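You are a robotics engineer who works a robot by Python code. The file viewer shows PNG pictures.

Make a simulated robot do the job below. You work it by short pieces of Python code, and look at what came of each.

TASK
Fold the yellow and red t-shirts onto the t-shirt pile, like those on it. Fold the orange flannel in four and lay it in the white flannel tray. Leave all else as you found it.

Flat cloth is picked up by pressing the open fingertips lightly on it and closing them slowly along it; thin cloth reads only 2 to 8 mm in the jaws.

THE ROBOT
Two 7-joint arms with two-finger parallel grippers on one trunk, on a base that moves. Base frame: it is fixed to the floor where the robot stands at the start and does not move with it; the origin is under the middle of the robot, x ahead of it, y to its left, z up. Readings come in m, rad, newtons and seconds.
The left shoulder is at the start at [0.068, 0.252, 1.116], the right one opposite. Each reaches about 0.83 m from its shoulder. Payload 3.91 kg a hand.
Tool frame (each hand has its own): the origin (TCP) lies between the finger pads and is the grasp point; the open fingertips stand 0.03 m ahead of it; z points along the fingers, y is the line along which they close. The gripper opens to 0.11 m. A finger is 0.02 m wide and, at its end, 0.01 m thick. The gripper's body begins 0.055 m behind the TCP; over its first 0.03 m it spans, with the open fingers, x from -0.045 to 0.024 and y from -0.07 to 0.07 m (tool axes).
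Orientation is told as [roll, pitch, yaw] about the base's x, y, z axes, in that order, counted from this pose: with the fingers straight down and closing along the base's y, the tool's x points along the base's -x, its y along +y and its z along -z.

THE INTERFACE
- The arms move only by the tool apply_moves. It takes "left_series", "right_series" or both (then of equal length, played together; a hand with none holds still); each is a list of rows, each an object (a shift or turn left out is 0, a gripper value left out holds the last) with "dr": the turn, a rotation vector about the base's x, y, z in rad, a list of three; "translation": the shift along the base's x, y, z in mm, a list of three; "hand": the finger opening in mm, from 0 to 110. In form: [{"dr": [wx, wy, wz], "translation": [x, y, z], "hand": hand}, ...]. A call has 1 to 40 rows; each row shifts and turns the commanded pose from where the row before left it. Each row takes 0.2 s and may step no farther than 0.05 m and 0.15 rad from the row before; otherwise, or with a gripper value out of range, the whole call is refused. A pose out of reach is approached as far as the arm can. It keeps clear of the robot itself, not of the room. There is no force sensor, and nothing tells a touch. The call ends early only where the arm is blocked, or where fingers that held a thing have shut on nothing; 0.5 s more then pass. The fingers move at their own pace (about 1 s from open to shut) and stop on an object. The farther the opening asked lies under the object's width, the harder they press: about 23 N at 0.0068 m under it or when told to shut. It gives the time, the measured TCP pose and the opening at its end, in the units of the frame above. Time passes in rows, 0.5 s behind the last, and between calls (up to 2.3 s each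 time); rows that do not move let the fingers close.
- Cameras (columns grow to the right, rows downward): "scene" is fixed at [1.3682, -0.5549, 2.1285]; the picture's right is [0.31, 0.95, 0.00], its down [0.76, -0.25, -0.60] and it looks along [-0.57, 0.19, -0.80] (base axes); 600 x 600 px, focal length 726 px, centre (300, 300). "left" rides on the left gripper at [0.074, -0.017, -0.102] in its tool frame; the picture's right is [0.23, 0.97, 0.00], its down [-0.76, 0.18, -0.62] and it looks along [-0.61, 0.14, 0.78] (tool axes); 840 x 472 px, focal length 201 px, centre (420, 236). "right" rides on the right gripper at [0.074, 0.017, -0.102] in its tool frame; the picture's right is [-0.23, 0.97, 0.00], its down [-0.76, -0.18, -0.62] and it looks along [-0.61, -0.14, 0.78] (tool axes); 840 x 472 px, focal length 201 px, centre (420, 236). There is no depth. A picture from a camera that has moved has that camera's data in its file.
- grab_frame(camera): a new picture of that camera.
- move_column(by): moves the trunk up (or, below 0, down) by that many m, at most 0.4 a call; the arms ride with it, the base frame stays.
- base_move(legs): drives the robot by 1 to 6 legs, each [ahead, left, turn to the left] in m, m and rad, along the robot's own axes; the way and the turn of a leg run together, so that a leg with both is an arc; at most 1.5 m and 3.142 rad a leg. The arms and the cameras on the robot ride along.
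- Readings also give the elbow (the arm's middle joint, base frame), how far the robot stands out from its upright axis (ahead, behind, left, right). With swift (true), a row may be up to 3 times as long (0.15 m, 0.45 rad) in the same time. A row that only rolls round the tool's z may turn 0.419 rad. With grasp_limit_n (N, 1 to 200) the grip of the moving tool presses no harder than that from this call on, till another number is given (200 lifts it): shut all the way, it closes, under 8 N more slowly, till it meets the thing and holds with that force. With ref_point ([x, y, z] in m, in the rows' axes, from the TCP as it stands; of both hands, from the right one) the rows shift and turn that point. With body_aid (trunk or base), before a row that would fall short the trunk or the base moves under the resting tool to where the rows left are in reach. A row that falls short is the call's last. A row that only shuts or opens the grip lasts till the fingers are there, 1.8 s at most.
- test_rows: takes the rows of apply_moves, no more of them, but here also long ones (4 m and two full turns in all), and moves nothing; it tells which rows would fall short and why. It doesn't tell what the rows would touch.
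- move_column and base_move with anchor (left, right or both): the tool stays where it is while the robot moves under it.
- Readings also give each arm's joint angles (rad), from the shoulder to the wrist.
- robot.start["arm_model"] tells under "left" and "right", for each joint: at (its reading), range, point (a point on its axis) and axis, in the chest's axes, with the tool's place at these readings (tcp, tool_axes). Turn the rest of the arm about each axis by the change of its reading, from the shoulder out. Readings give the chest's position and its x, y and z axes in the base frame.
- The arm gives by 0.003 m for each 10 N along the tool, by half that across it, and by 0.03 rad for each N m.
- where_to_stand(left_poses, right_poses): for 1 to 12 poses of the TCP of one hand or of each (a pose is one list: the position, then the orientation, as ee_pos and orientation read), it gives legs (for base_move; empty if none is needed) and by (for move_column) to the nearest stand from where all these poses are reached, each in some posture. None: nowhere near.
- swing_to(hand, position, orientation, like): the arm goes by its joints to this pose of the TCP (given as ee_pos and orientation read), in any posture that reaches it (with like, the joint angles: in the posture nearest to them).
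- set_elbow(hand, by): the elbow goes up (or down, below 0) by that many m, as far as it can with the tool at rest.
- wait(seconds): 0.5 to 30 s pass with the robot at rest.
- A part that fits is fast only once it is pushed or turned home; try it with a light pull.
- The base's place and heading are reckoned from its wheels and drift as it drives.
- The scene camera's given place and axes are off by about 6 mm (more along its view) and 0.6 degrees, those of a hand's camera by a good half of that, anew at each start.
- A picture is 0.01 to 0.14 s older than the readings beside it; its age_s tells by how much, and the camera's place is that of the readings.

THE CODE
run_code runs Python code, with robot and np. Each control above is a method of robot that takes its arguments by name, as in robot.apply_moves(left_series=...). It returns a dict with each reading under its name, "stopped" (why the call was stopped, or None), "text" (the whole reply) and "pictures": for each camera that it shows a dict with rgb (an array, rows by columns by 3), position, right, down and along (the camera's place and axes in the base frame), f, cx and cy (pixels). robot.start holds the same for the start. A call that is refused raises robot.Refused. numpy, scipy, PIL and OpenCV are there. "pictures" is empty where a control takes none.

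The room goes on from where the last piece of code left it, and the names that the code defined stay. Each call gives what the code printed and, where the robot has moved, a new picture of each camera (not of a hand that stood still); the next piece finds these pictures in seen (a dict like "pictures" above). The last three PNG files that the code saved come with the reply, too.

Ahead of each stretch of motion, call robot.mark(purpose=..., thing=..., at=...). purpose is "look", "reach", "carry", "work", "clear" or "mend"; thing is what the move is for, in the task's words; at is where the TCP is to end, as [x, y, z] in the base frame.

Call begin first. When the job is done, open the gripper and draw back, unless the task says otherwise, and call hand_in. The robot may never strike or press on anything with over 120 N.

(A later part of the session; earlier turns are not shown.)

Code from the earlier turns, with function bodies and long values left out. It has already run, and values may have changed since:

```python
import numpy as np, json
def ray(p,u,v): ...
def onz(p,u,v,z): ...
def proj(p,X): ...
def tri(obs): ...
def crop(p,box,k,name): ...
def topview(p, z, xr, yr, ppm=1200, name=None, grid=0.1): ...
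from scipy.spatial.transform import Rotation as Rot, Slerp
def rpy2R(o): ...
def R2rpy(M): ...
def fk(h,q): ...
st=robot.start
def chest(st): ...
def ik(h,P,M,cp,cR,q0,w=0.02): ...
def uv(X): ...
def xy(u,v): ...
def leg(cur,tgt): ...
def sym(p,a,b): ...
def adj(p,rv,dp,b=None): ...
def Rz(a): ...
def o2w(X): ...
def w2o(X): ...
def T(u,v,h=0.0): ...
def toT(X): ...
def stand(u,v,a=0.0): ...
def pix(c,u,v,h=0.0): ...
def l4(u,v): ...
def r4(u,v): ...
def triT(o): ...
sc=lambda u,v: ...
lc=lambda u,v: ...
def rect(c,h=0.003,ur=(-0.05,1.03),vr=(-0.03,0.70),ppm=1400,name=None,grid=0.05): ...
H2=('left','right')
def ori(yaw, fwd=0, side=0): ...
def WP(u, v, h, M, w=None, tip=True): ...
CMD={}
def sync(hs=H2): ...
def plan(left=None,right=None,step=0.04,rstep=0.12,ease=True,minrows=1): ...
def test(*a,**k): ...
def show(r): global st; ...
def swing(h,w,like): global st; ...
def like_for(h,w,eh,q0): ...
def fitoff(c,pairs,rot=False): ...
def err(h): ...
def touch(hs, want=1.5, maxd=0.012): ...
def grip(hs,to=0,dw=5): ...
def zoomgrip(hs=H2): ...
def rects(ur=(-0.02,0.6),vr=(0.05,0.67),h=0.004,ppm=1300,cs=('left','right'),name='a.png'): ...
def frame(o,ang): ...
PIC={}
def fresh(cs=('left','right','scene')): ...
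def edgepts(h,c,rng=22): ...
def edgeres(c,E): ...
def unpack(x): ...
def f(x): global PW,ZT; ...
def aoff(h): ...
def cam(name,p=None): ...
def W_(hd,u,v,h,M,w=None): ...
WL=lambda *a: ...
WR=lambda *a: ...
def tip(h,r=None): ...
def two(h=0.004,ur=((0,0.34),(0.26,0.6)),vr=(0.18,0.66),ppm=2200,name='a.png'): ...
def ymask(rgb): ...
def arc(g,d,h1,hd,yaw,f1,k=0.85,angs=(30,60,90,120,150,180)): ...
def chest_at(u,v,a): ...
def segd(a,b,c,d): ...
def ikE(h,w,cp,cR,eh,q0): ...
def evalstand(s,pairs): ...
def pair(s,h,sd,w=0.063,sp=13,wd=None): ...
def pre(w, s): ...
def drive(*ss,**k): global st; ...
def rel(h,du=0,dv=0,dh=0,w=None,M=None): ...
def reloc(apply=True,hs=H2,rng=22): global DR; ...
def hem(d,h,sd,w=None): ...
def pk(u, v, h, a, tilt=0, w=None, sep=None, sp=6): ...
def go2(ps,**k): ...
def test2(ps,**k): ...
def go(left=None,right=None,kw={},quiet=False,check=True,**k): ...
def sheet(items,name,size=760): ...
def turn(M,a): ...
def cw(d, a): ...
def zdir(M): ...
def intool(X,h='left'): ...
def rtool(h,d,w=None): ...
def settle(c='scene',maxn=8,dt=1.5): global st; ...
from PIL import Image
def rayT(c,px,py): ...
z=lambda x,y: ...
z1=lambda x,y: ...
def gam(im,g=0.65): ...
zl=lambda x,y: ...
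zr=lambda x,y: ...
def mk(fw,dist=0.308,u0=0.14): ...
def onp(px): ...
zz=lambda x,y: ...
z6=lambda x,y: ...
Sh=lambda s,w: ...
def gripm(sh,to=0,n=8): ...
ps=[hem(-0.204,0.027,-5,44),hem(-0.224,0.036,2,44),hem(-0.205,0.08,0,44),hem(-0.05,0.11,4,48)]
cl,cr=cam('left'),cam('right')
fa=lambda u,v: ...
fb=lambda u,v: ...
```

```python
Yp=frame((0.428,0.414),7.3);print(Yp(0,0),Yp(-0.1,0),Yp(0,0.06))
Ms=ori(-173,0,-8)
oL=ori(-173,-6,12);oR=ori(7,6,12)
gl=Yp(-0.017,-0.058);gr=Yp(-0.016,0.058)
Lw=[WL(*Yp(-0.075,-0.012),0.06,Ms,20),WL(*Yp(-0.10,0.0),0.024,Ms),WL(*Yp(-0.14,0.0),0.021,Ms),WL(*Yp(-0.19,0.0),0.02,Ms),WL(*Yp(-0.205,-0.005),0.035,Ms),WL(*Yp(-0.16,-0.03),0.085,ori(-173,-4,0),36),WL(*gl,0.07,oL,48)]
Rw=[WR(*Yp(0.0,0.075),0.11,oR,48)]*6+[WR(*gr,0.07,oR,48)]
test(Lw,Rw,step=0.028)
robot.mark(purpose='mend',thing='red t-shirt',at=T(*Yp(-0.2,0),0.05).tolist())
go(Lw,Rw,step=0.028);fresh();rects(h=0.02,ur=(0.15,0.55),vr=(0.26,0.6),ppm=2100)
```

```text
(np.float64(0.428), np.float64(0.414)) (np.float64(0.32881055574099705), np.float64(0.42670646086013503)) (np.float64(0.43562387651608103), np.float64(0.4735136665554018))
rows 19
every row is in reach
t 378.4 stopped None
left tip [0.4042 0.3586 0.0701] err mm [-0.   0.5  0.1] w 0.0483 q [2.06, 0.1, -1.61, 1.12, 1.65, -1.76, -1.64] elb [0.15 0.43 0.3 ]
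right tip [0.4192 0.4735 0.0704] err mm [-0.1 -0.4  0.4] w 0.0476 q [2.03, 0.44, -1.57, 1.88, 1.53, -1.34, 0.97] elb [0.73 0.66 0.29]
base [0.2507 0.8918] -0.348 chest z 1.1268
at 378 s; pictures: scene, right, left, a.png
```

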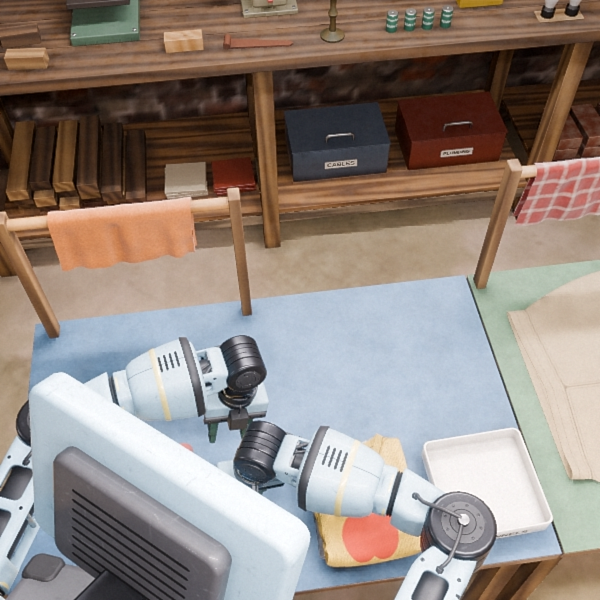

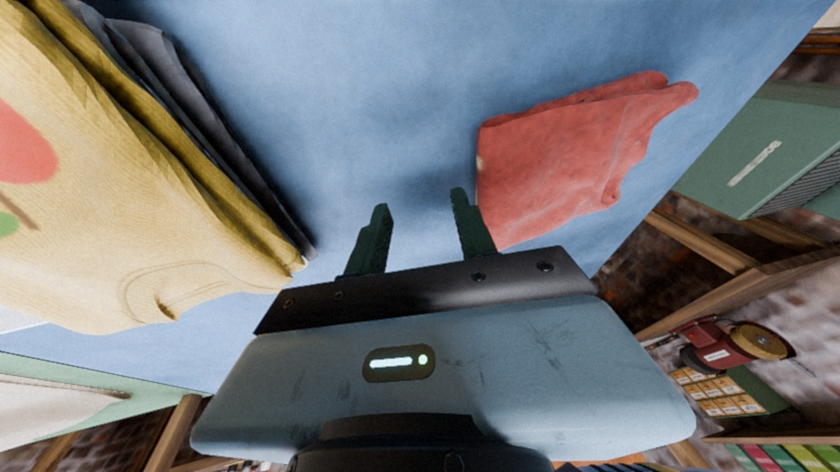

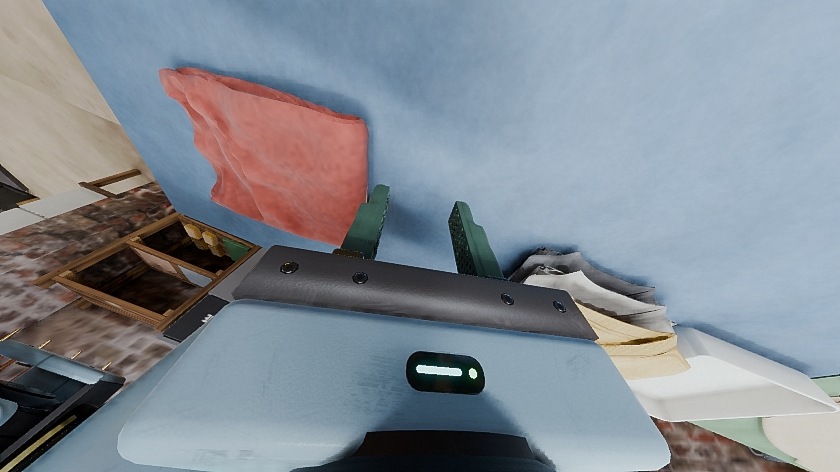

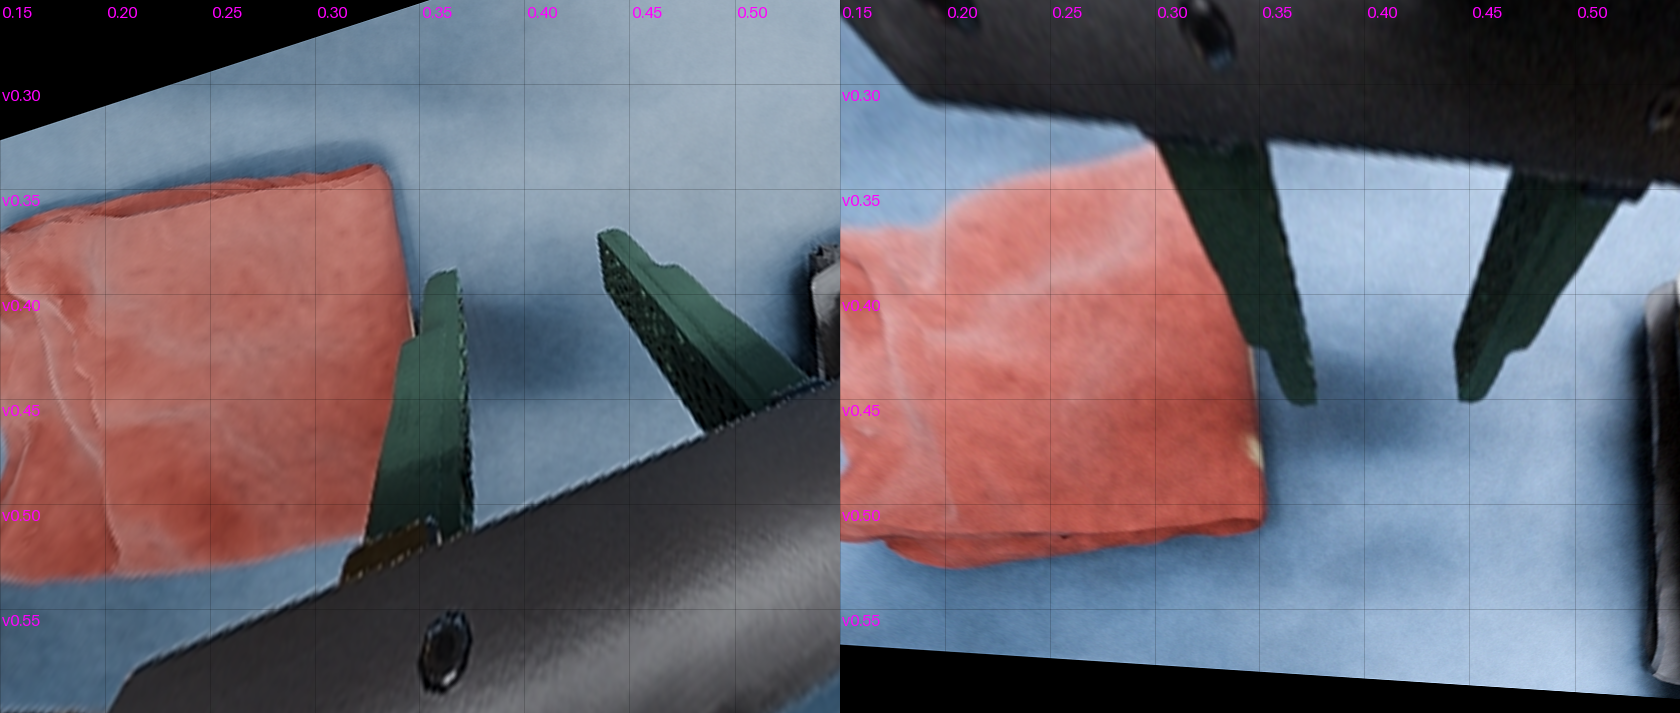

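```python
rects(h=0.02,ur=(0.05,0.42),vr=(0.28,0.6),ppm=2400,name='c.png')
gam(Image.fromarray(PIC['left']['rgb']).crop((150,55,380,255)).resize((1380,1200),Image.LANCZOS),0.85).save('a.png');crop(PIC['right'],(465,60,705,260),6,'b.png')
```

```text
at 378 s; pictures: c.png, a.png, b.png
```

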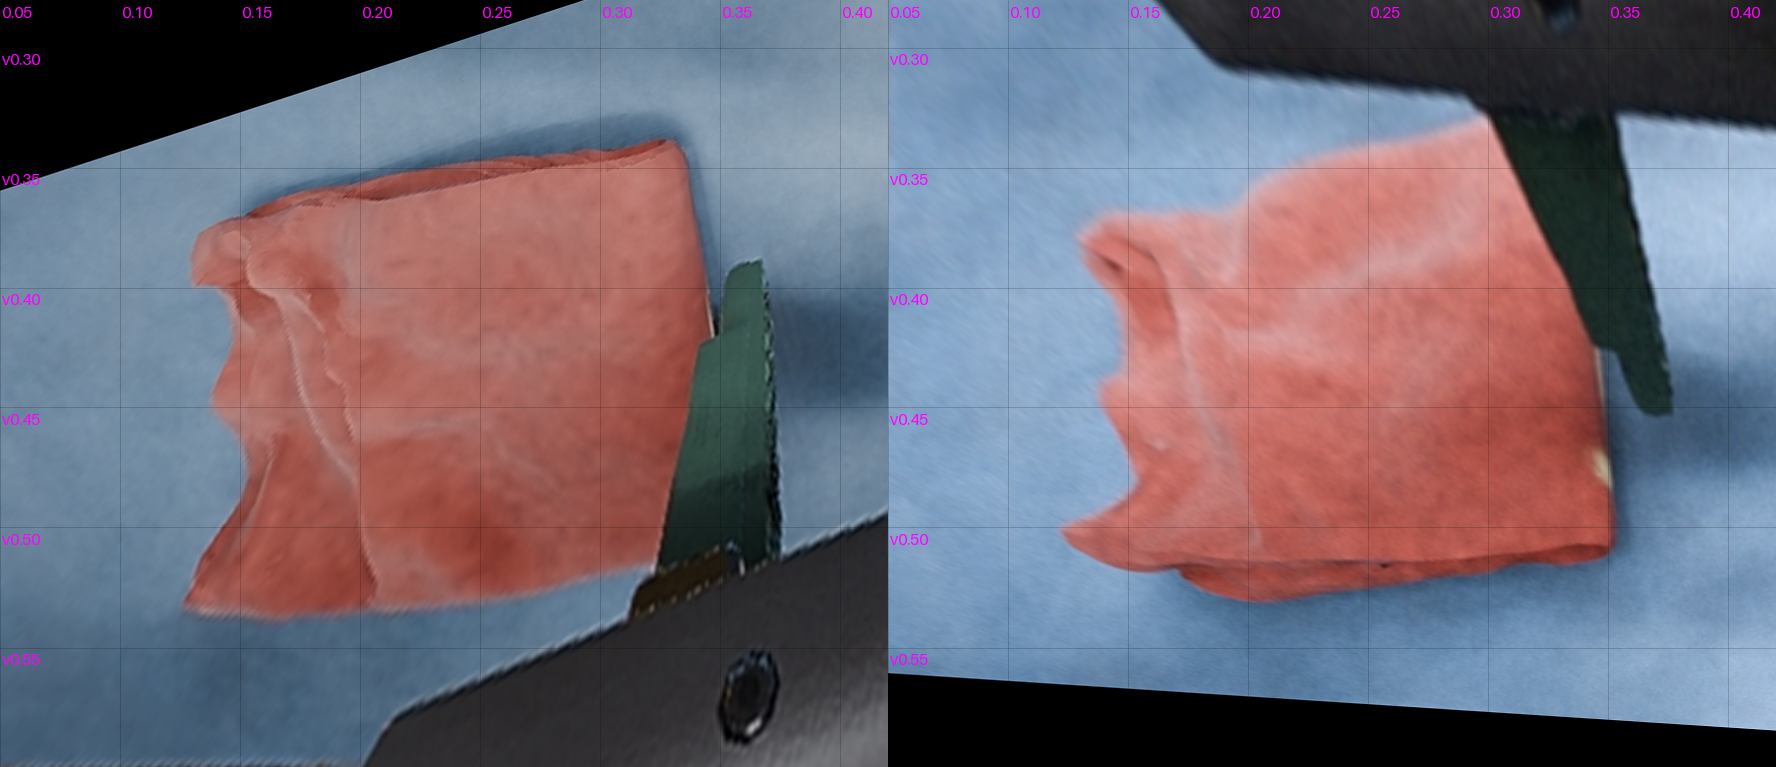

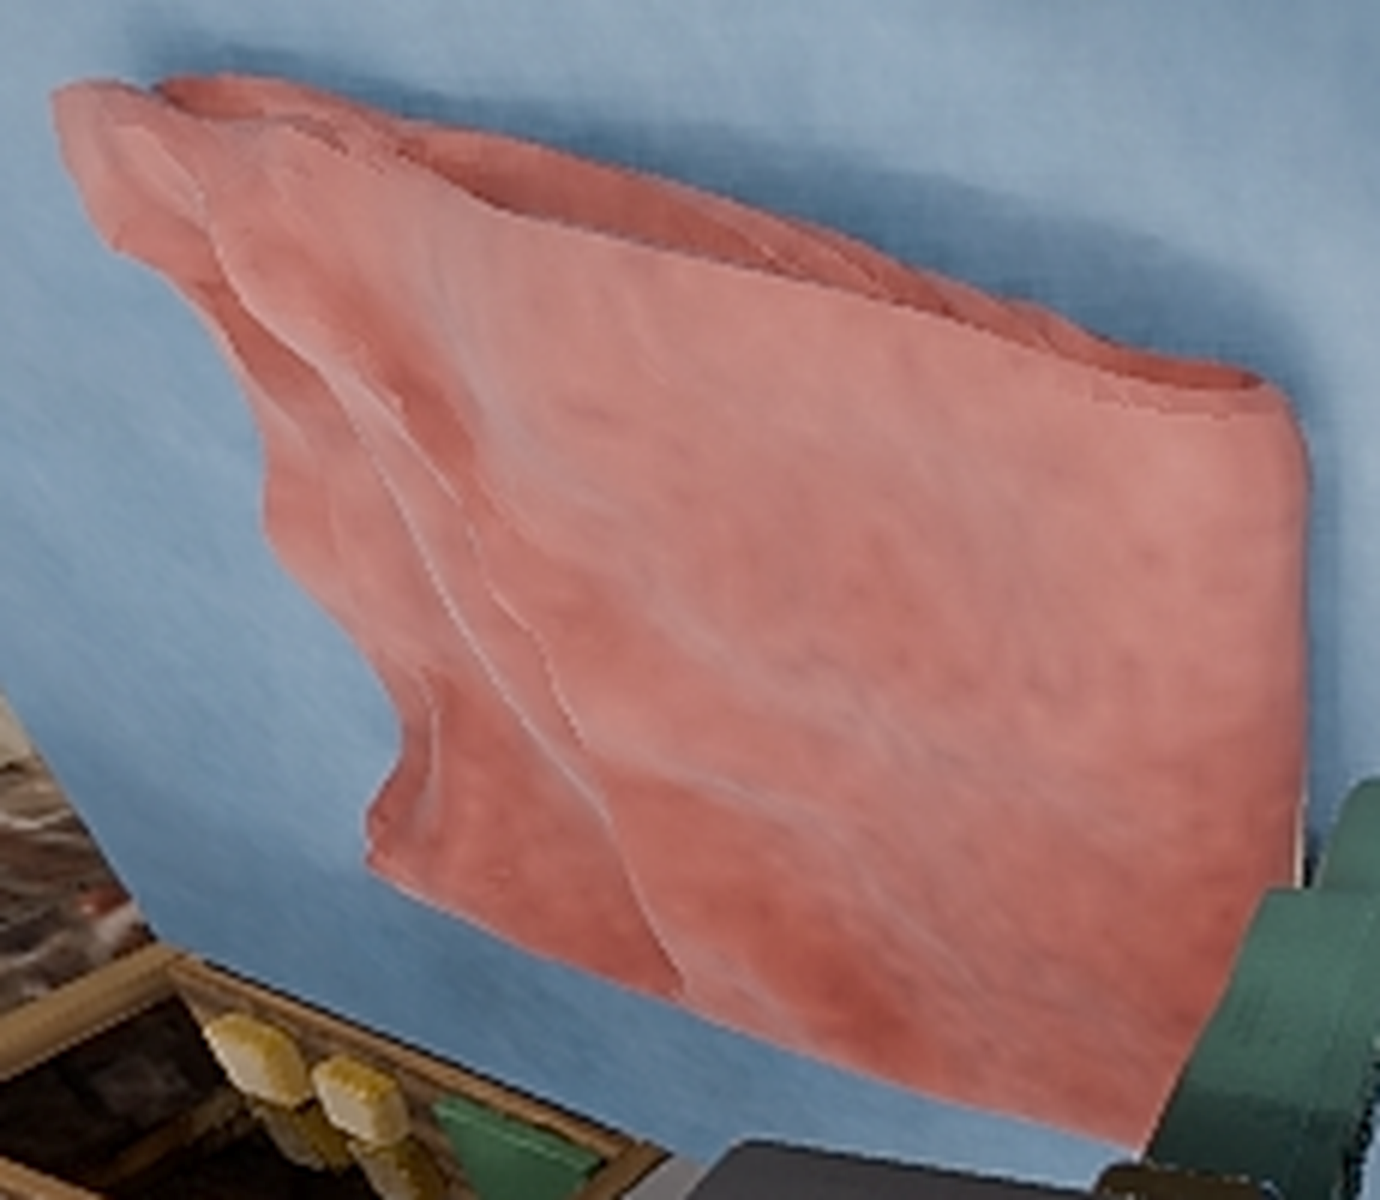

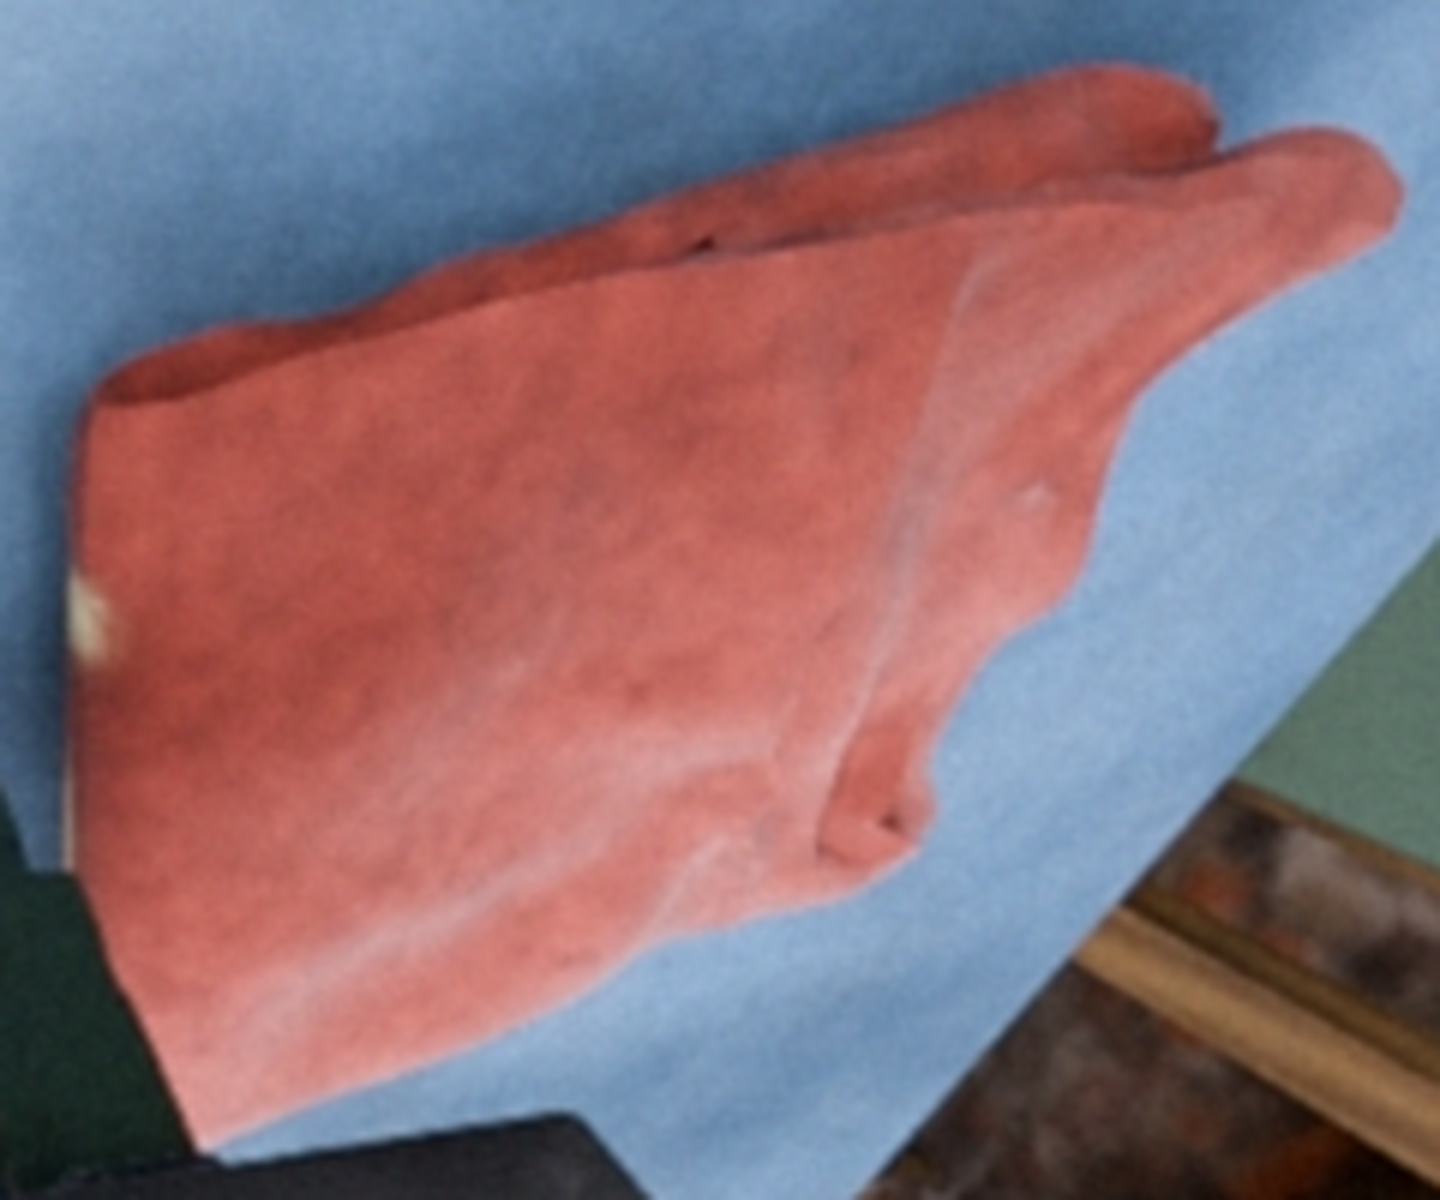

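```python
Yp=frame((0.3435,0.4245),6.5)
oL=ori(-173.5,-6,12);oR=ori(6.5,6,12)
gl=Yp(-0.018,-0.058);gr=Yp(-0.018,0.058)
Lw=[WL(*gl,0.05,oL,48),WL(*gl,0.011,oL,48)];Rw=[WR(*gr,0.05,oR,48),WR(*gr,0.011,oR,48)]
test(Lw,Rw,step=0.025)
robot.mark(purpose='reach',thing='red t-shirt',at=Lw[-1][0].tolist())
go(Lw,Rw,step=0.025)
touch(H2,want=1.6,maxd=0.009);zoomgrip()
```

```text
rows 7
every row is in reach
t 380.2 stopped None
left tip [0.3195 0.3689 0.0113] err mm [0.1 0.5 0.3] w 0.0485 q [1.98, 0.37, -1.66, 1.48, 1.58, -1.66, -1.56] elb [0.06 0.41 0.27]
right tip [0.3319 0.4846 0.011 ] err mm [ 0.4 -0.5 -0. ] w 0.0476 q [1.94, 0.21, -1.66, 1.83, 1.38, -1.26, 1.17] elb [0.66 0.62 0.25]
base [0.2507 0.8918] -0.348 chest z 1.1264
[('left', np.float64(0.0097), array([0.2, 0.8, 1.7])), ('right', np.float64(0.0086), array([ 0.8, -0.7,  0.6]))]
[('left', np.float64(0.0097), array([0.2, 0.8, 1.7])), ('right', np.float64(0.0082), array([0.1, 0.1, 1.5]))]
at 381 s; pictures: scene, right, left, g.png
```

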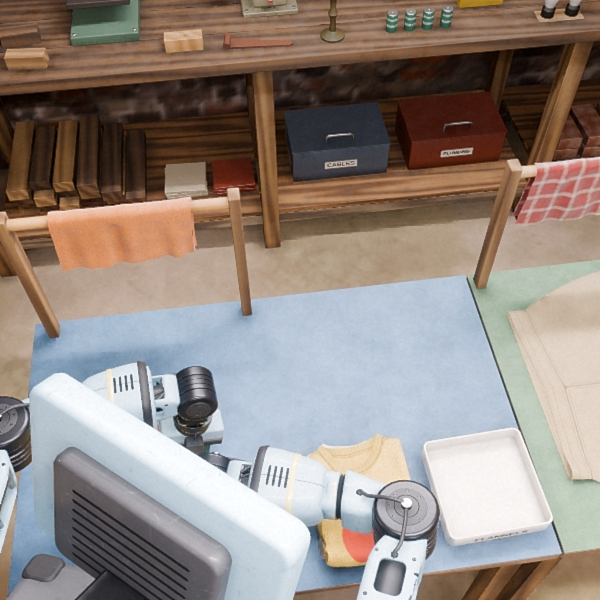

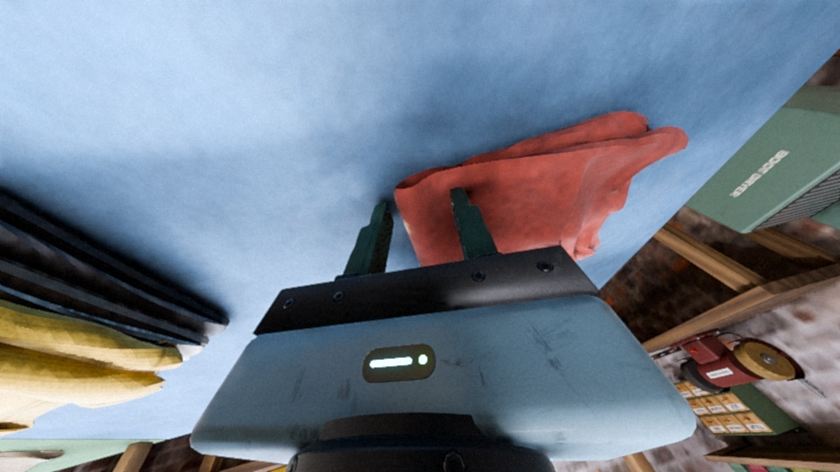

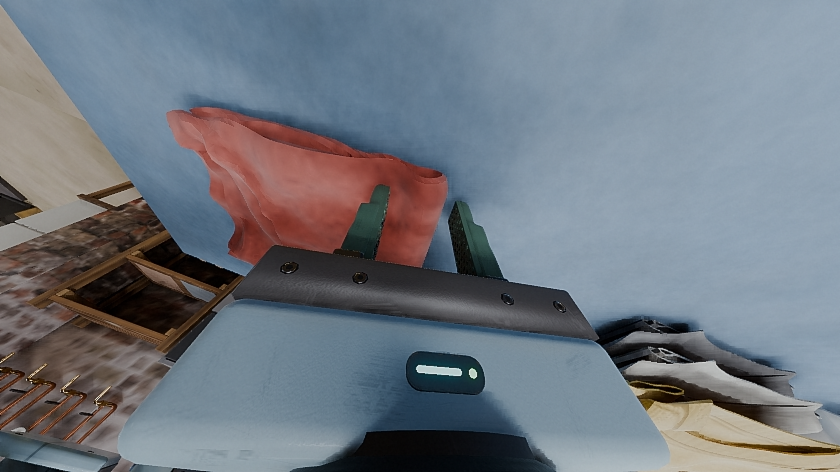

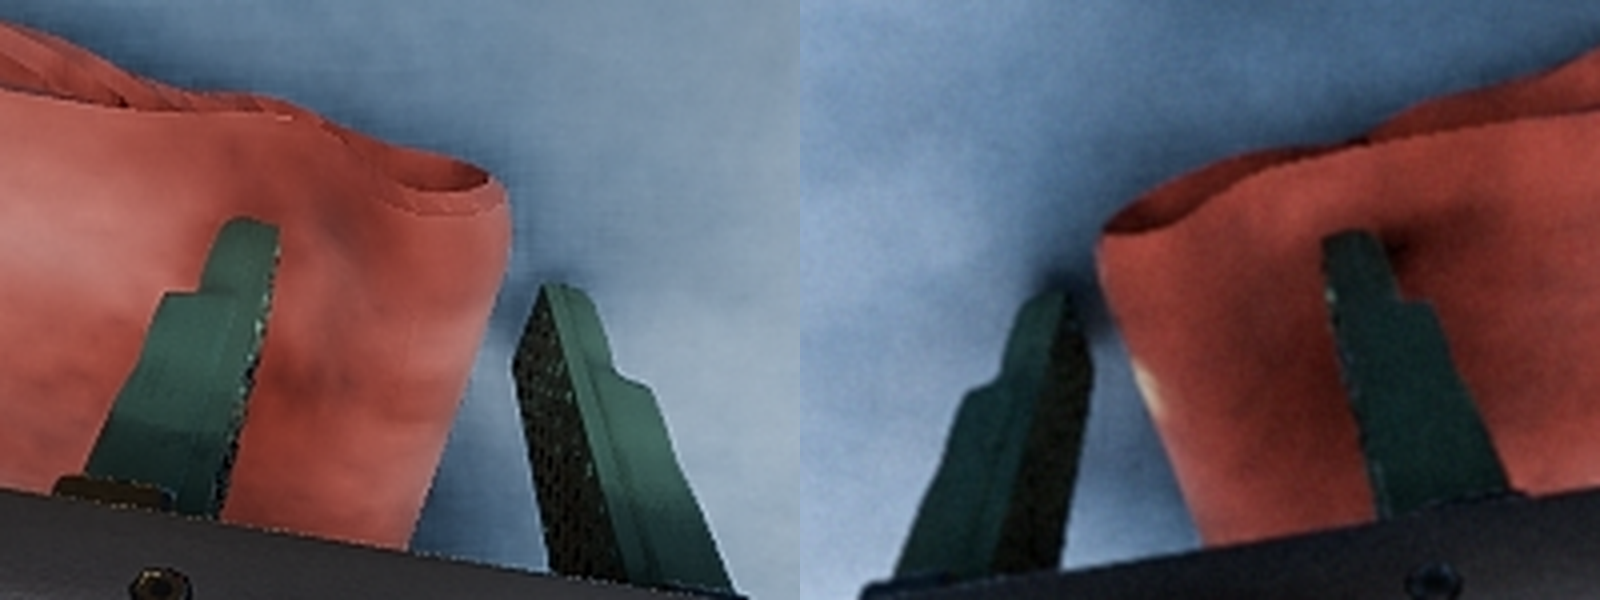

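```python
robot.mark(purpose='carry',thing='red t-shirt',at=CMD['left'][0].tolist())
go([rel('left',0,0,0.004,0)],[rel('right',0,0,0.004,0)],minrows=9,ease=False,kw=dict(grasp_limit_n=9));zoomgrip()
SEP=float(np.linalg.norm(tip('left')[:2]-tip('right')[:2]));print(SEP)
cc=(tip('left')+tip('right'))/2
p=pk(cc[0],cc[1],cc[2],-83.5,-12);print([np.round((a[0]-CMD[h][0])*1000,1) for a,h in zip(p,H2)],[Rot.from_matrix(a[1]@CMD[h][1].T).magnitude() for a,h in zip(p,H2)])
ps=[pk(cc[0]-0.003,cc[1],0.07,-83.5,-10),pk(cc[0]-0.005,cc[1],0.19,-83.5,-3),pk(0.36,0.405,0.285,-70,0),pk(0.40,0.375,0.305,-53,0),pk(0.435,0.34,0.308,-36,0),pk(0.464,0.304,0.308,-20,8)]
test2(ps,step=0.03,rstep=0.1)
```

```text
t 385.8 stopped None
left tip [0.3191 0.369  0.0127] err mm [0.1 0.1 0.7] w 0.0099 q [1.98, 0.37, -1.66, 1.48, 1.58, -1.67, -1.56] elb [0.06 0.41 0.27]
right tip [0.3323 0.4845 0.0112] err mm [0.4 0.1 0.5] w 0.0099 q [1.94, 0.22, -1.65, 1.83, 1.38, -1.26, 1.17] elb [0.66 0.62 0.25]
base [0.2507 0.8918] -0.348 chest z 1.1264
0.11628425097762145
[array([-0.7, -0.2, -0. ]), array([-0.3,  0.5,  1.3])] [0.02840819480720806, 0.028881729489281634]
rows 20
every row is in reach
at 387 s; pictures: scene, right, left, g.png
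```

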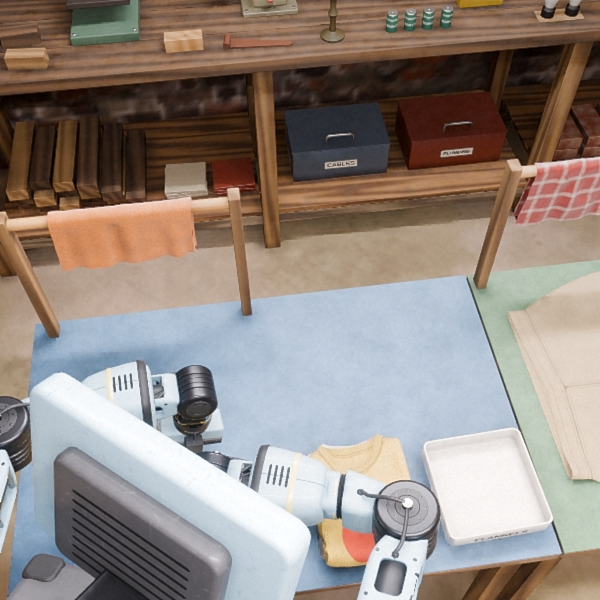

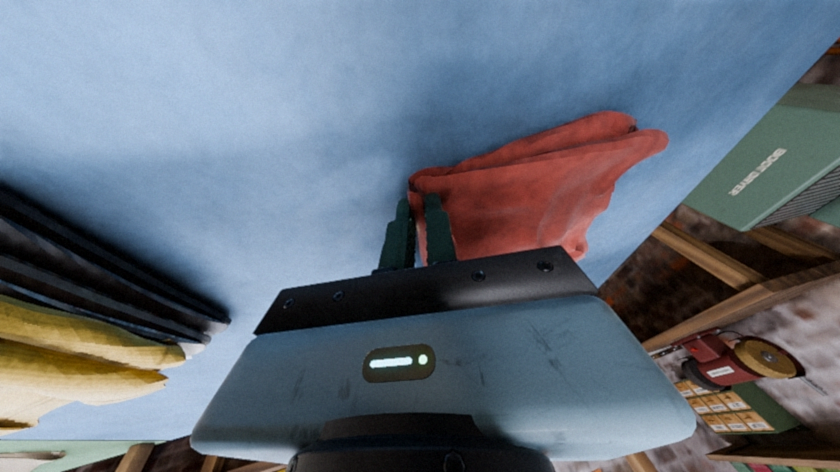

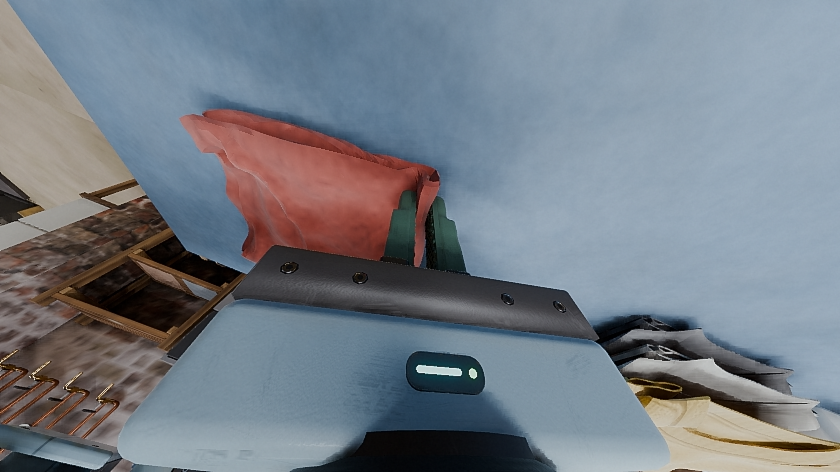

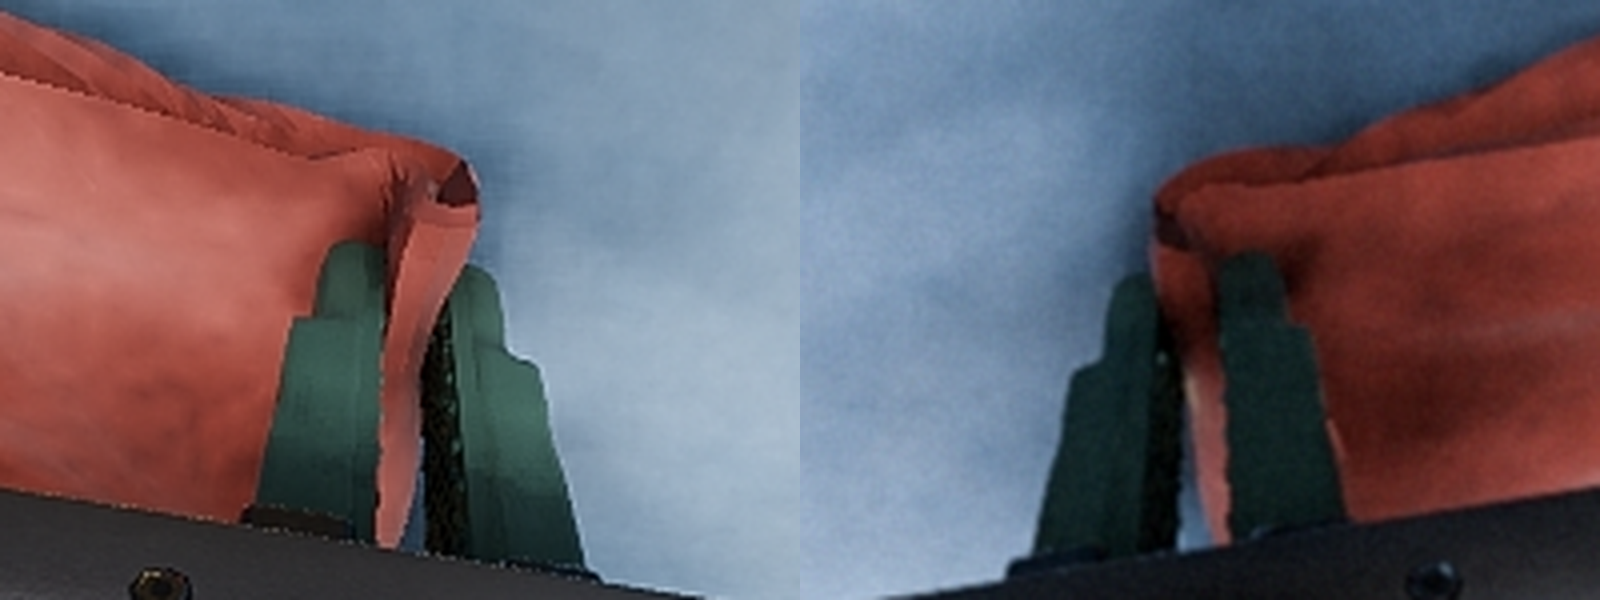

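```python
robot.mark(purpose='carry',thing='red t-shirt',at=pk(0.633,0.585,0.089,0,55)[0][0].tolist())
go2(ps,step=0.03,rstep=0.1)
assert st['left_width']>0.005 and st['right_width']>0.005
drive((0.631,1.045,0));fresh();reloc(False)
rects(h=0.06,ur=(0.45,0.82),vr=(0.28,0.68),ppm=1400,cs=('left','right','scene'))
```

```text
t 391.6 stopped None
left tip [0.4096 0.2839 0.3075] err mm [-0.1  0.2 -0.5] w 0.0078 q [2.47, 0.18, -1.56, 0.98, 1.82, -1.69, -0.75] elb [0.11 0.44 0.43]
right tip [0.5193 0.3245 0.3077] err mm [ 0.7  0.5 -0.3] w 0.0076 q [2.38, 0.13, -1.36, 0.9, 1.63, -1.78, -0.77] elb [0.63 0.62 0.41]
base [0.2507 0.8918] -0.348 chest z 1.1267
t 395.8 stopped None
left tip [0.5712 0.4226 0.3079] err mm [0. 0. 0.] w 0.0078 q [2.47, 0.18, -1.55, 0.98, 1.82, -1.69, -0.74] elb [0.35 0.67 0.43]
right tip [0.6876 0.4236 0.3082] err mm [0. 0. 0.] w 0.0076 q [2.38, 0.13, -1.36, 0.89, 1.63, -1.78, -0.77] elb [0.89 0.67 0.41]
base [0.6254 1.047 ] -0.011 chest z 1.1267
reloc [ 0.0011 -0.0001 -0.0036] {'left': [27, 0, 5, 0], 'right': [28, 0, 6, 0]} med 0.21
at 397 s; pictures: scene, right, left, a.png
```

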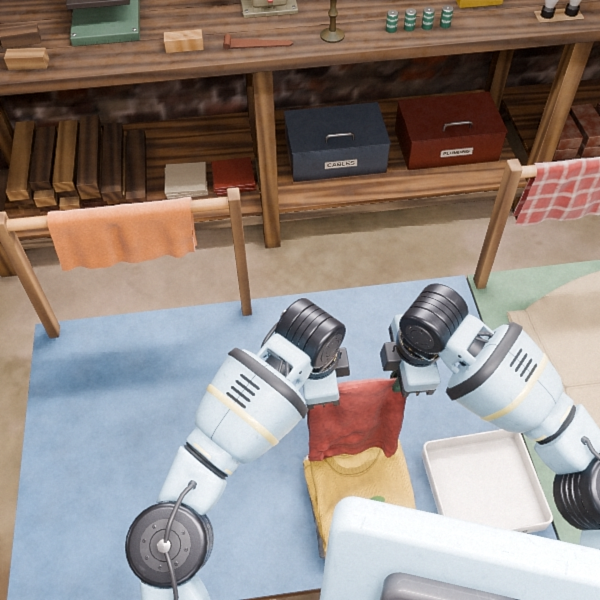

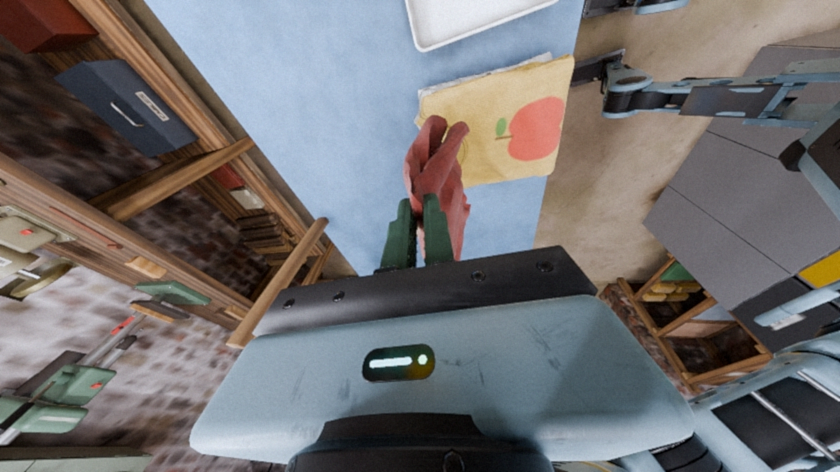

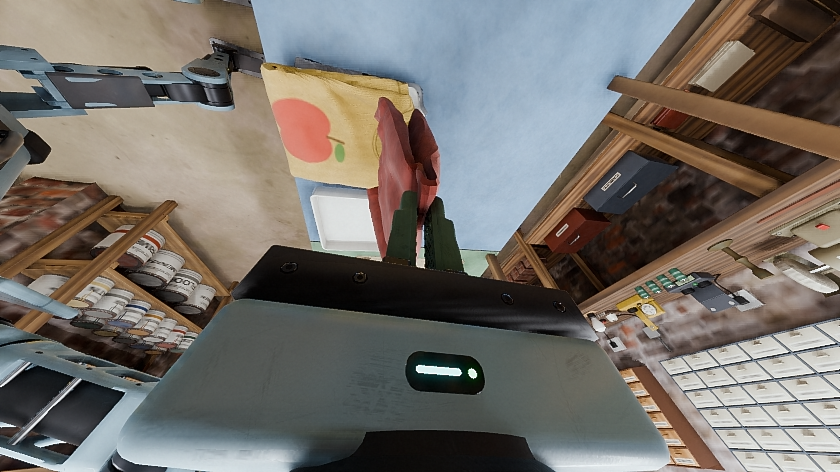

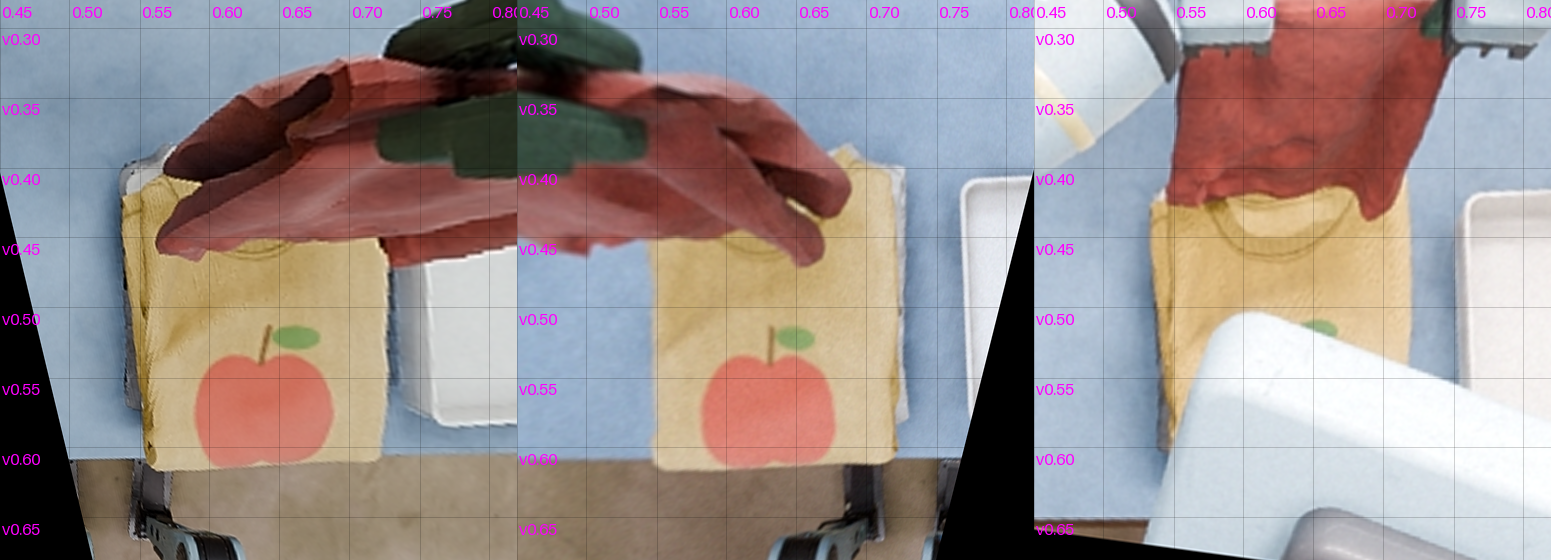

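```python
cl,cr,cs=cam('left'),cam('right'),cam('scene')
crop(PIC['left'],(250,50,460,260),5,'a.png');crop(PIC['right'],(390,45,600,265),5,'b.png');crop(PIC['scene'],(290,365,430,505),7,'c.png')
print('hemL',triT([(cl,383,98),(cs,310,460)]));print('hemR',triT([(cr,463,123),(cs,389,456)]))
print('leaf',triT([(cl,340,152),(cr,501,128)]));print('stem',triT([(cl,328,137),(cr,513,136)]))
print('yel FL',triT([(cl,264,66),(cr,551,175)]));print('yel FR',triT([(cl,291,175),(cr,573,57)]))
```

```text
hemL (array([0.5443, 0.4559, 0.1318]), [0.0028, 0.0028])
hemR (array([0.6821, 0.4608, 0.1126]), [0.0013, 0.0013])
leaf (array([0.6524, 0.519 , 0.0732]), [0.0006, 0.0006])
stem (array([0.6337, 0.5386, 0.066 ]), [0.0013, 0.0013])
yel FL (array([0.5554, 0.6063, 0.0741]), [0.0012, 0.0012])
yel FR (array([0.7177, 0.6082, 0.0616]), [0.001, 0.001])
at 397 s; pictures: a.png, b.png, c.png
```

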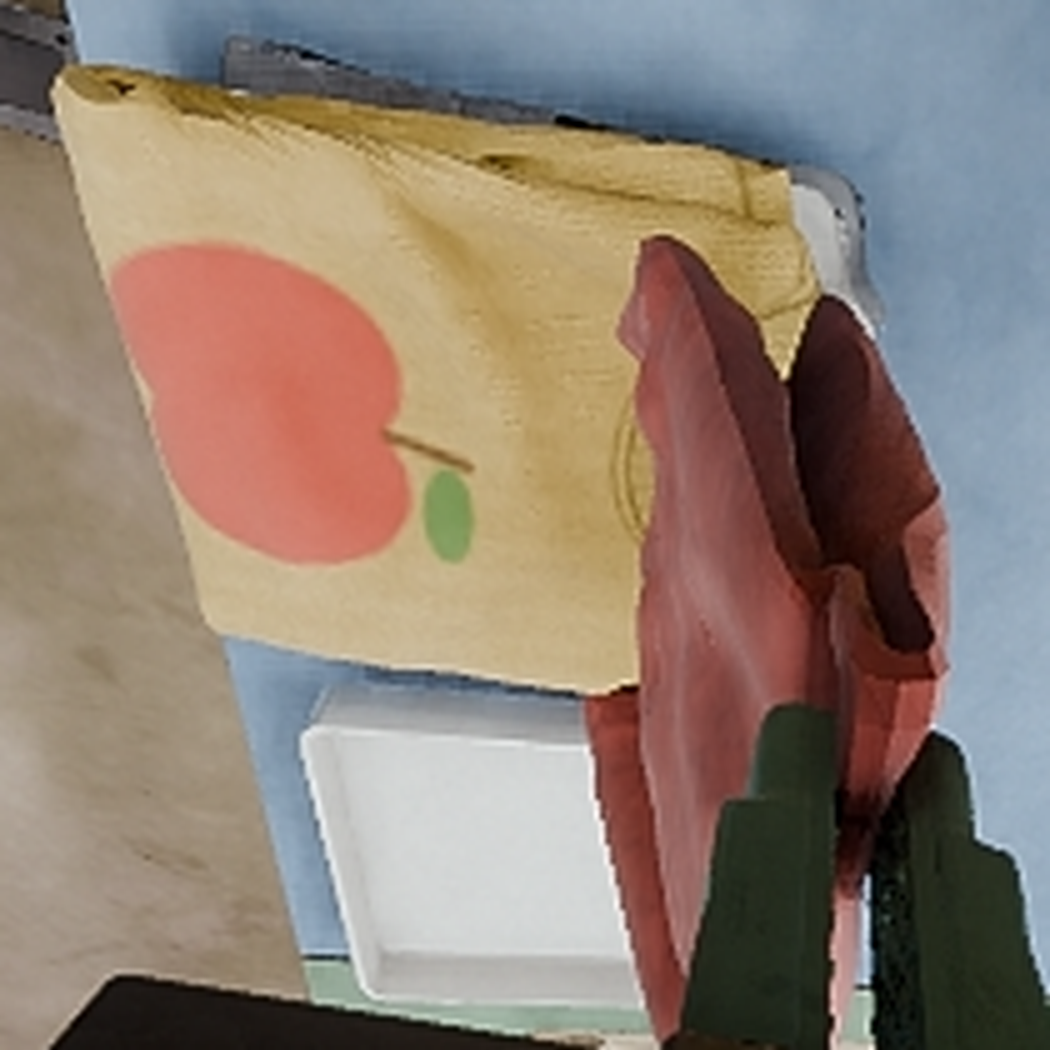

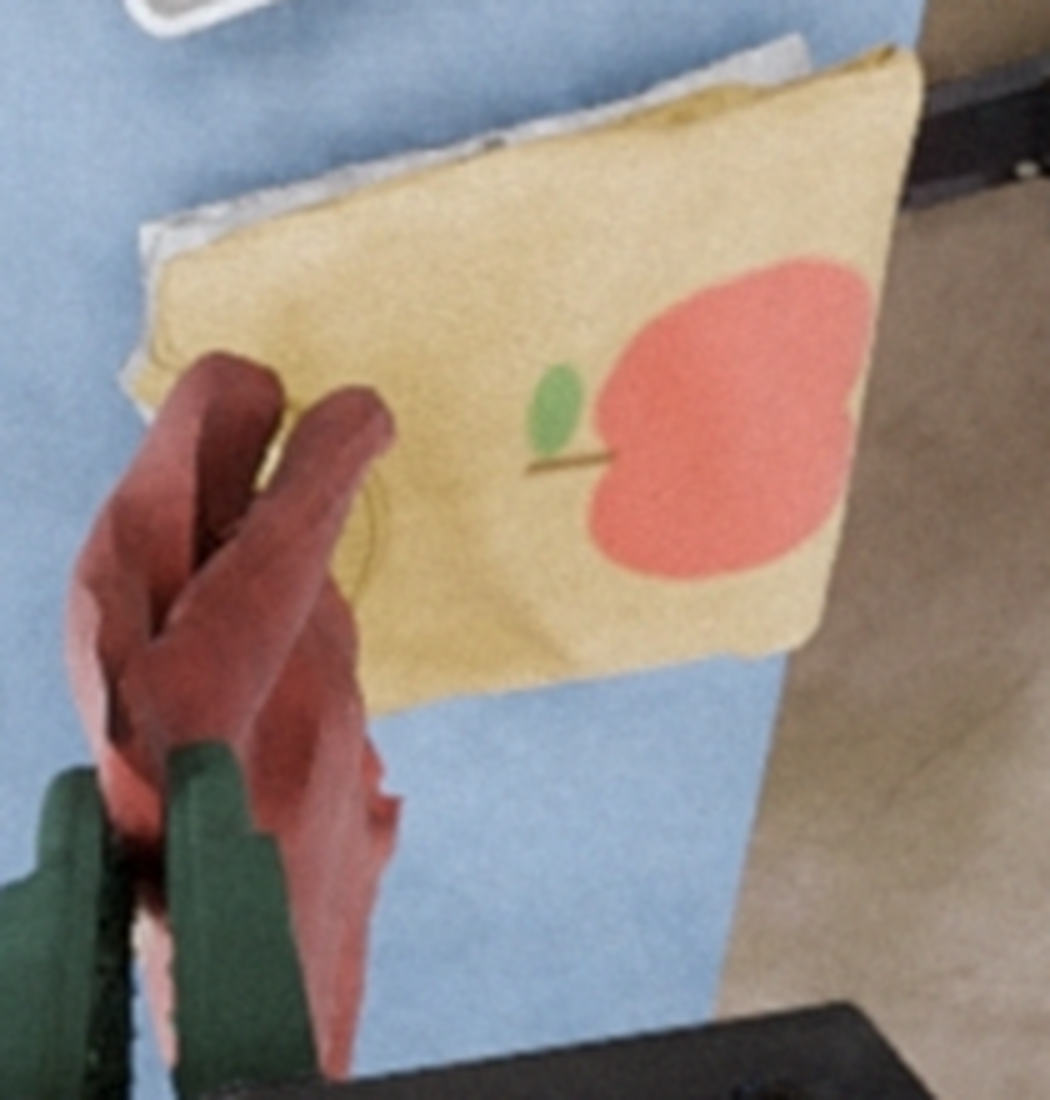

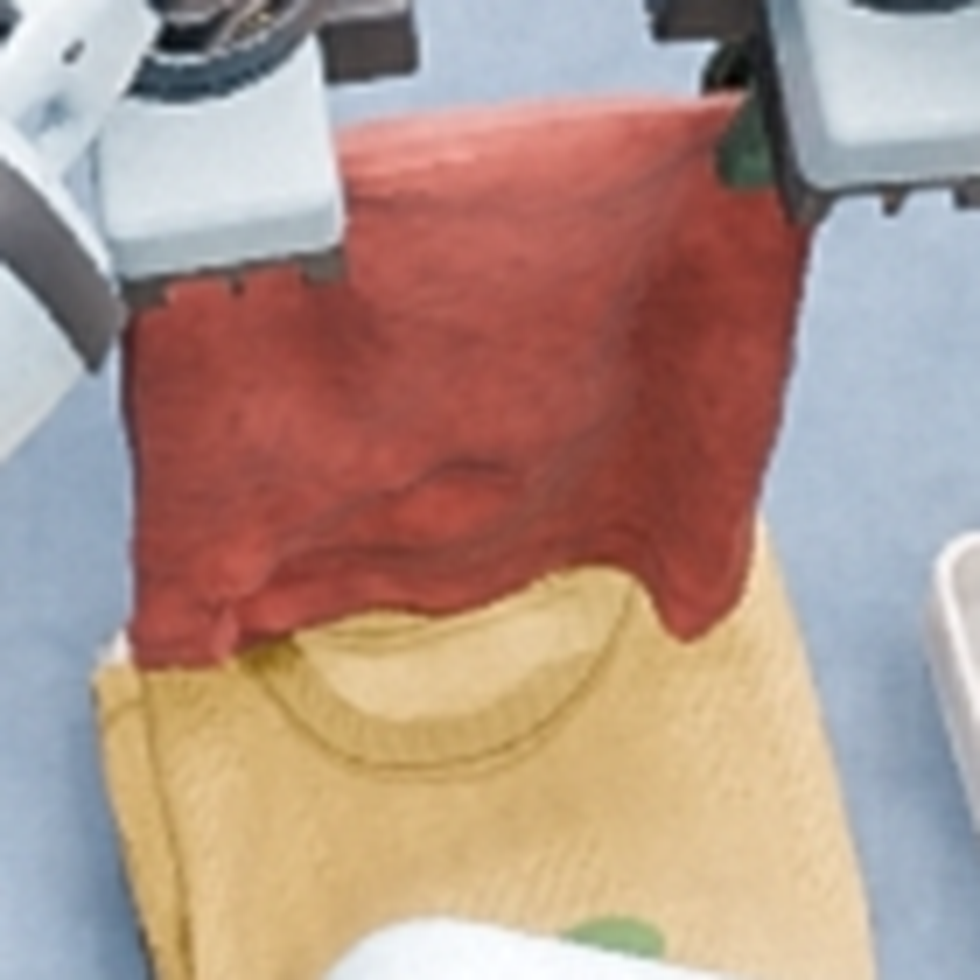

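```python
UP=0.643
rest=[pk(UP,0.415,0.249,0,45),pk(0.641,0.48,0.228,0,50),pk(0.638,0.54,0.18,0,53),pk(0.635,0.574,0.128,0,55),pk(0.634,0.584,0.09,0,55),pk(0.634,0.605,0.10,0,50),pk(0.634,0.62,0.13,0,38)]
test2([pk(UP,0.385,0.272,0,42)]+rest,step=0.025)
go2([pk(UP,0.385,0.272,0,42)],step=0.025,rstep=0.1);fresh()
crop(PIC['left'],(250,20,520,270),4,'a.png');crop(PIC['right'],(340,40,610,280),4,'b.png');crop(PIC['scene'],(290,365,430,505),7,'c.png')
```

```text
rows 21
every row is in reach
t 398.9 stopped None
left tip [0.5858 0.3844 0.2719] err mm [-0.5  1.  -0.1] w 0.0078 q [2.46, 0.36, -1.7, 1.55, 1.28, -1.23, -0.33] elb [0.29 0.68 0.42]
right tip [0.7023 0.3848 0.2712] err mm [ 0.   1.1 -0.8] w 0.0076 q [2.29, 0.41, -1.47, 1.55, 1.15, -1.35, -0.44] elb [0.99 0.68 0.37]
base [0.6258 1.047 ] -0.011 chest z 1.1266
at 400 s; pictures: scene, right, left, a.png, b.png, c.png
```

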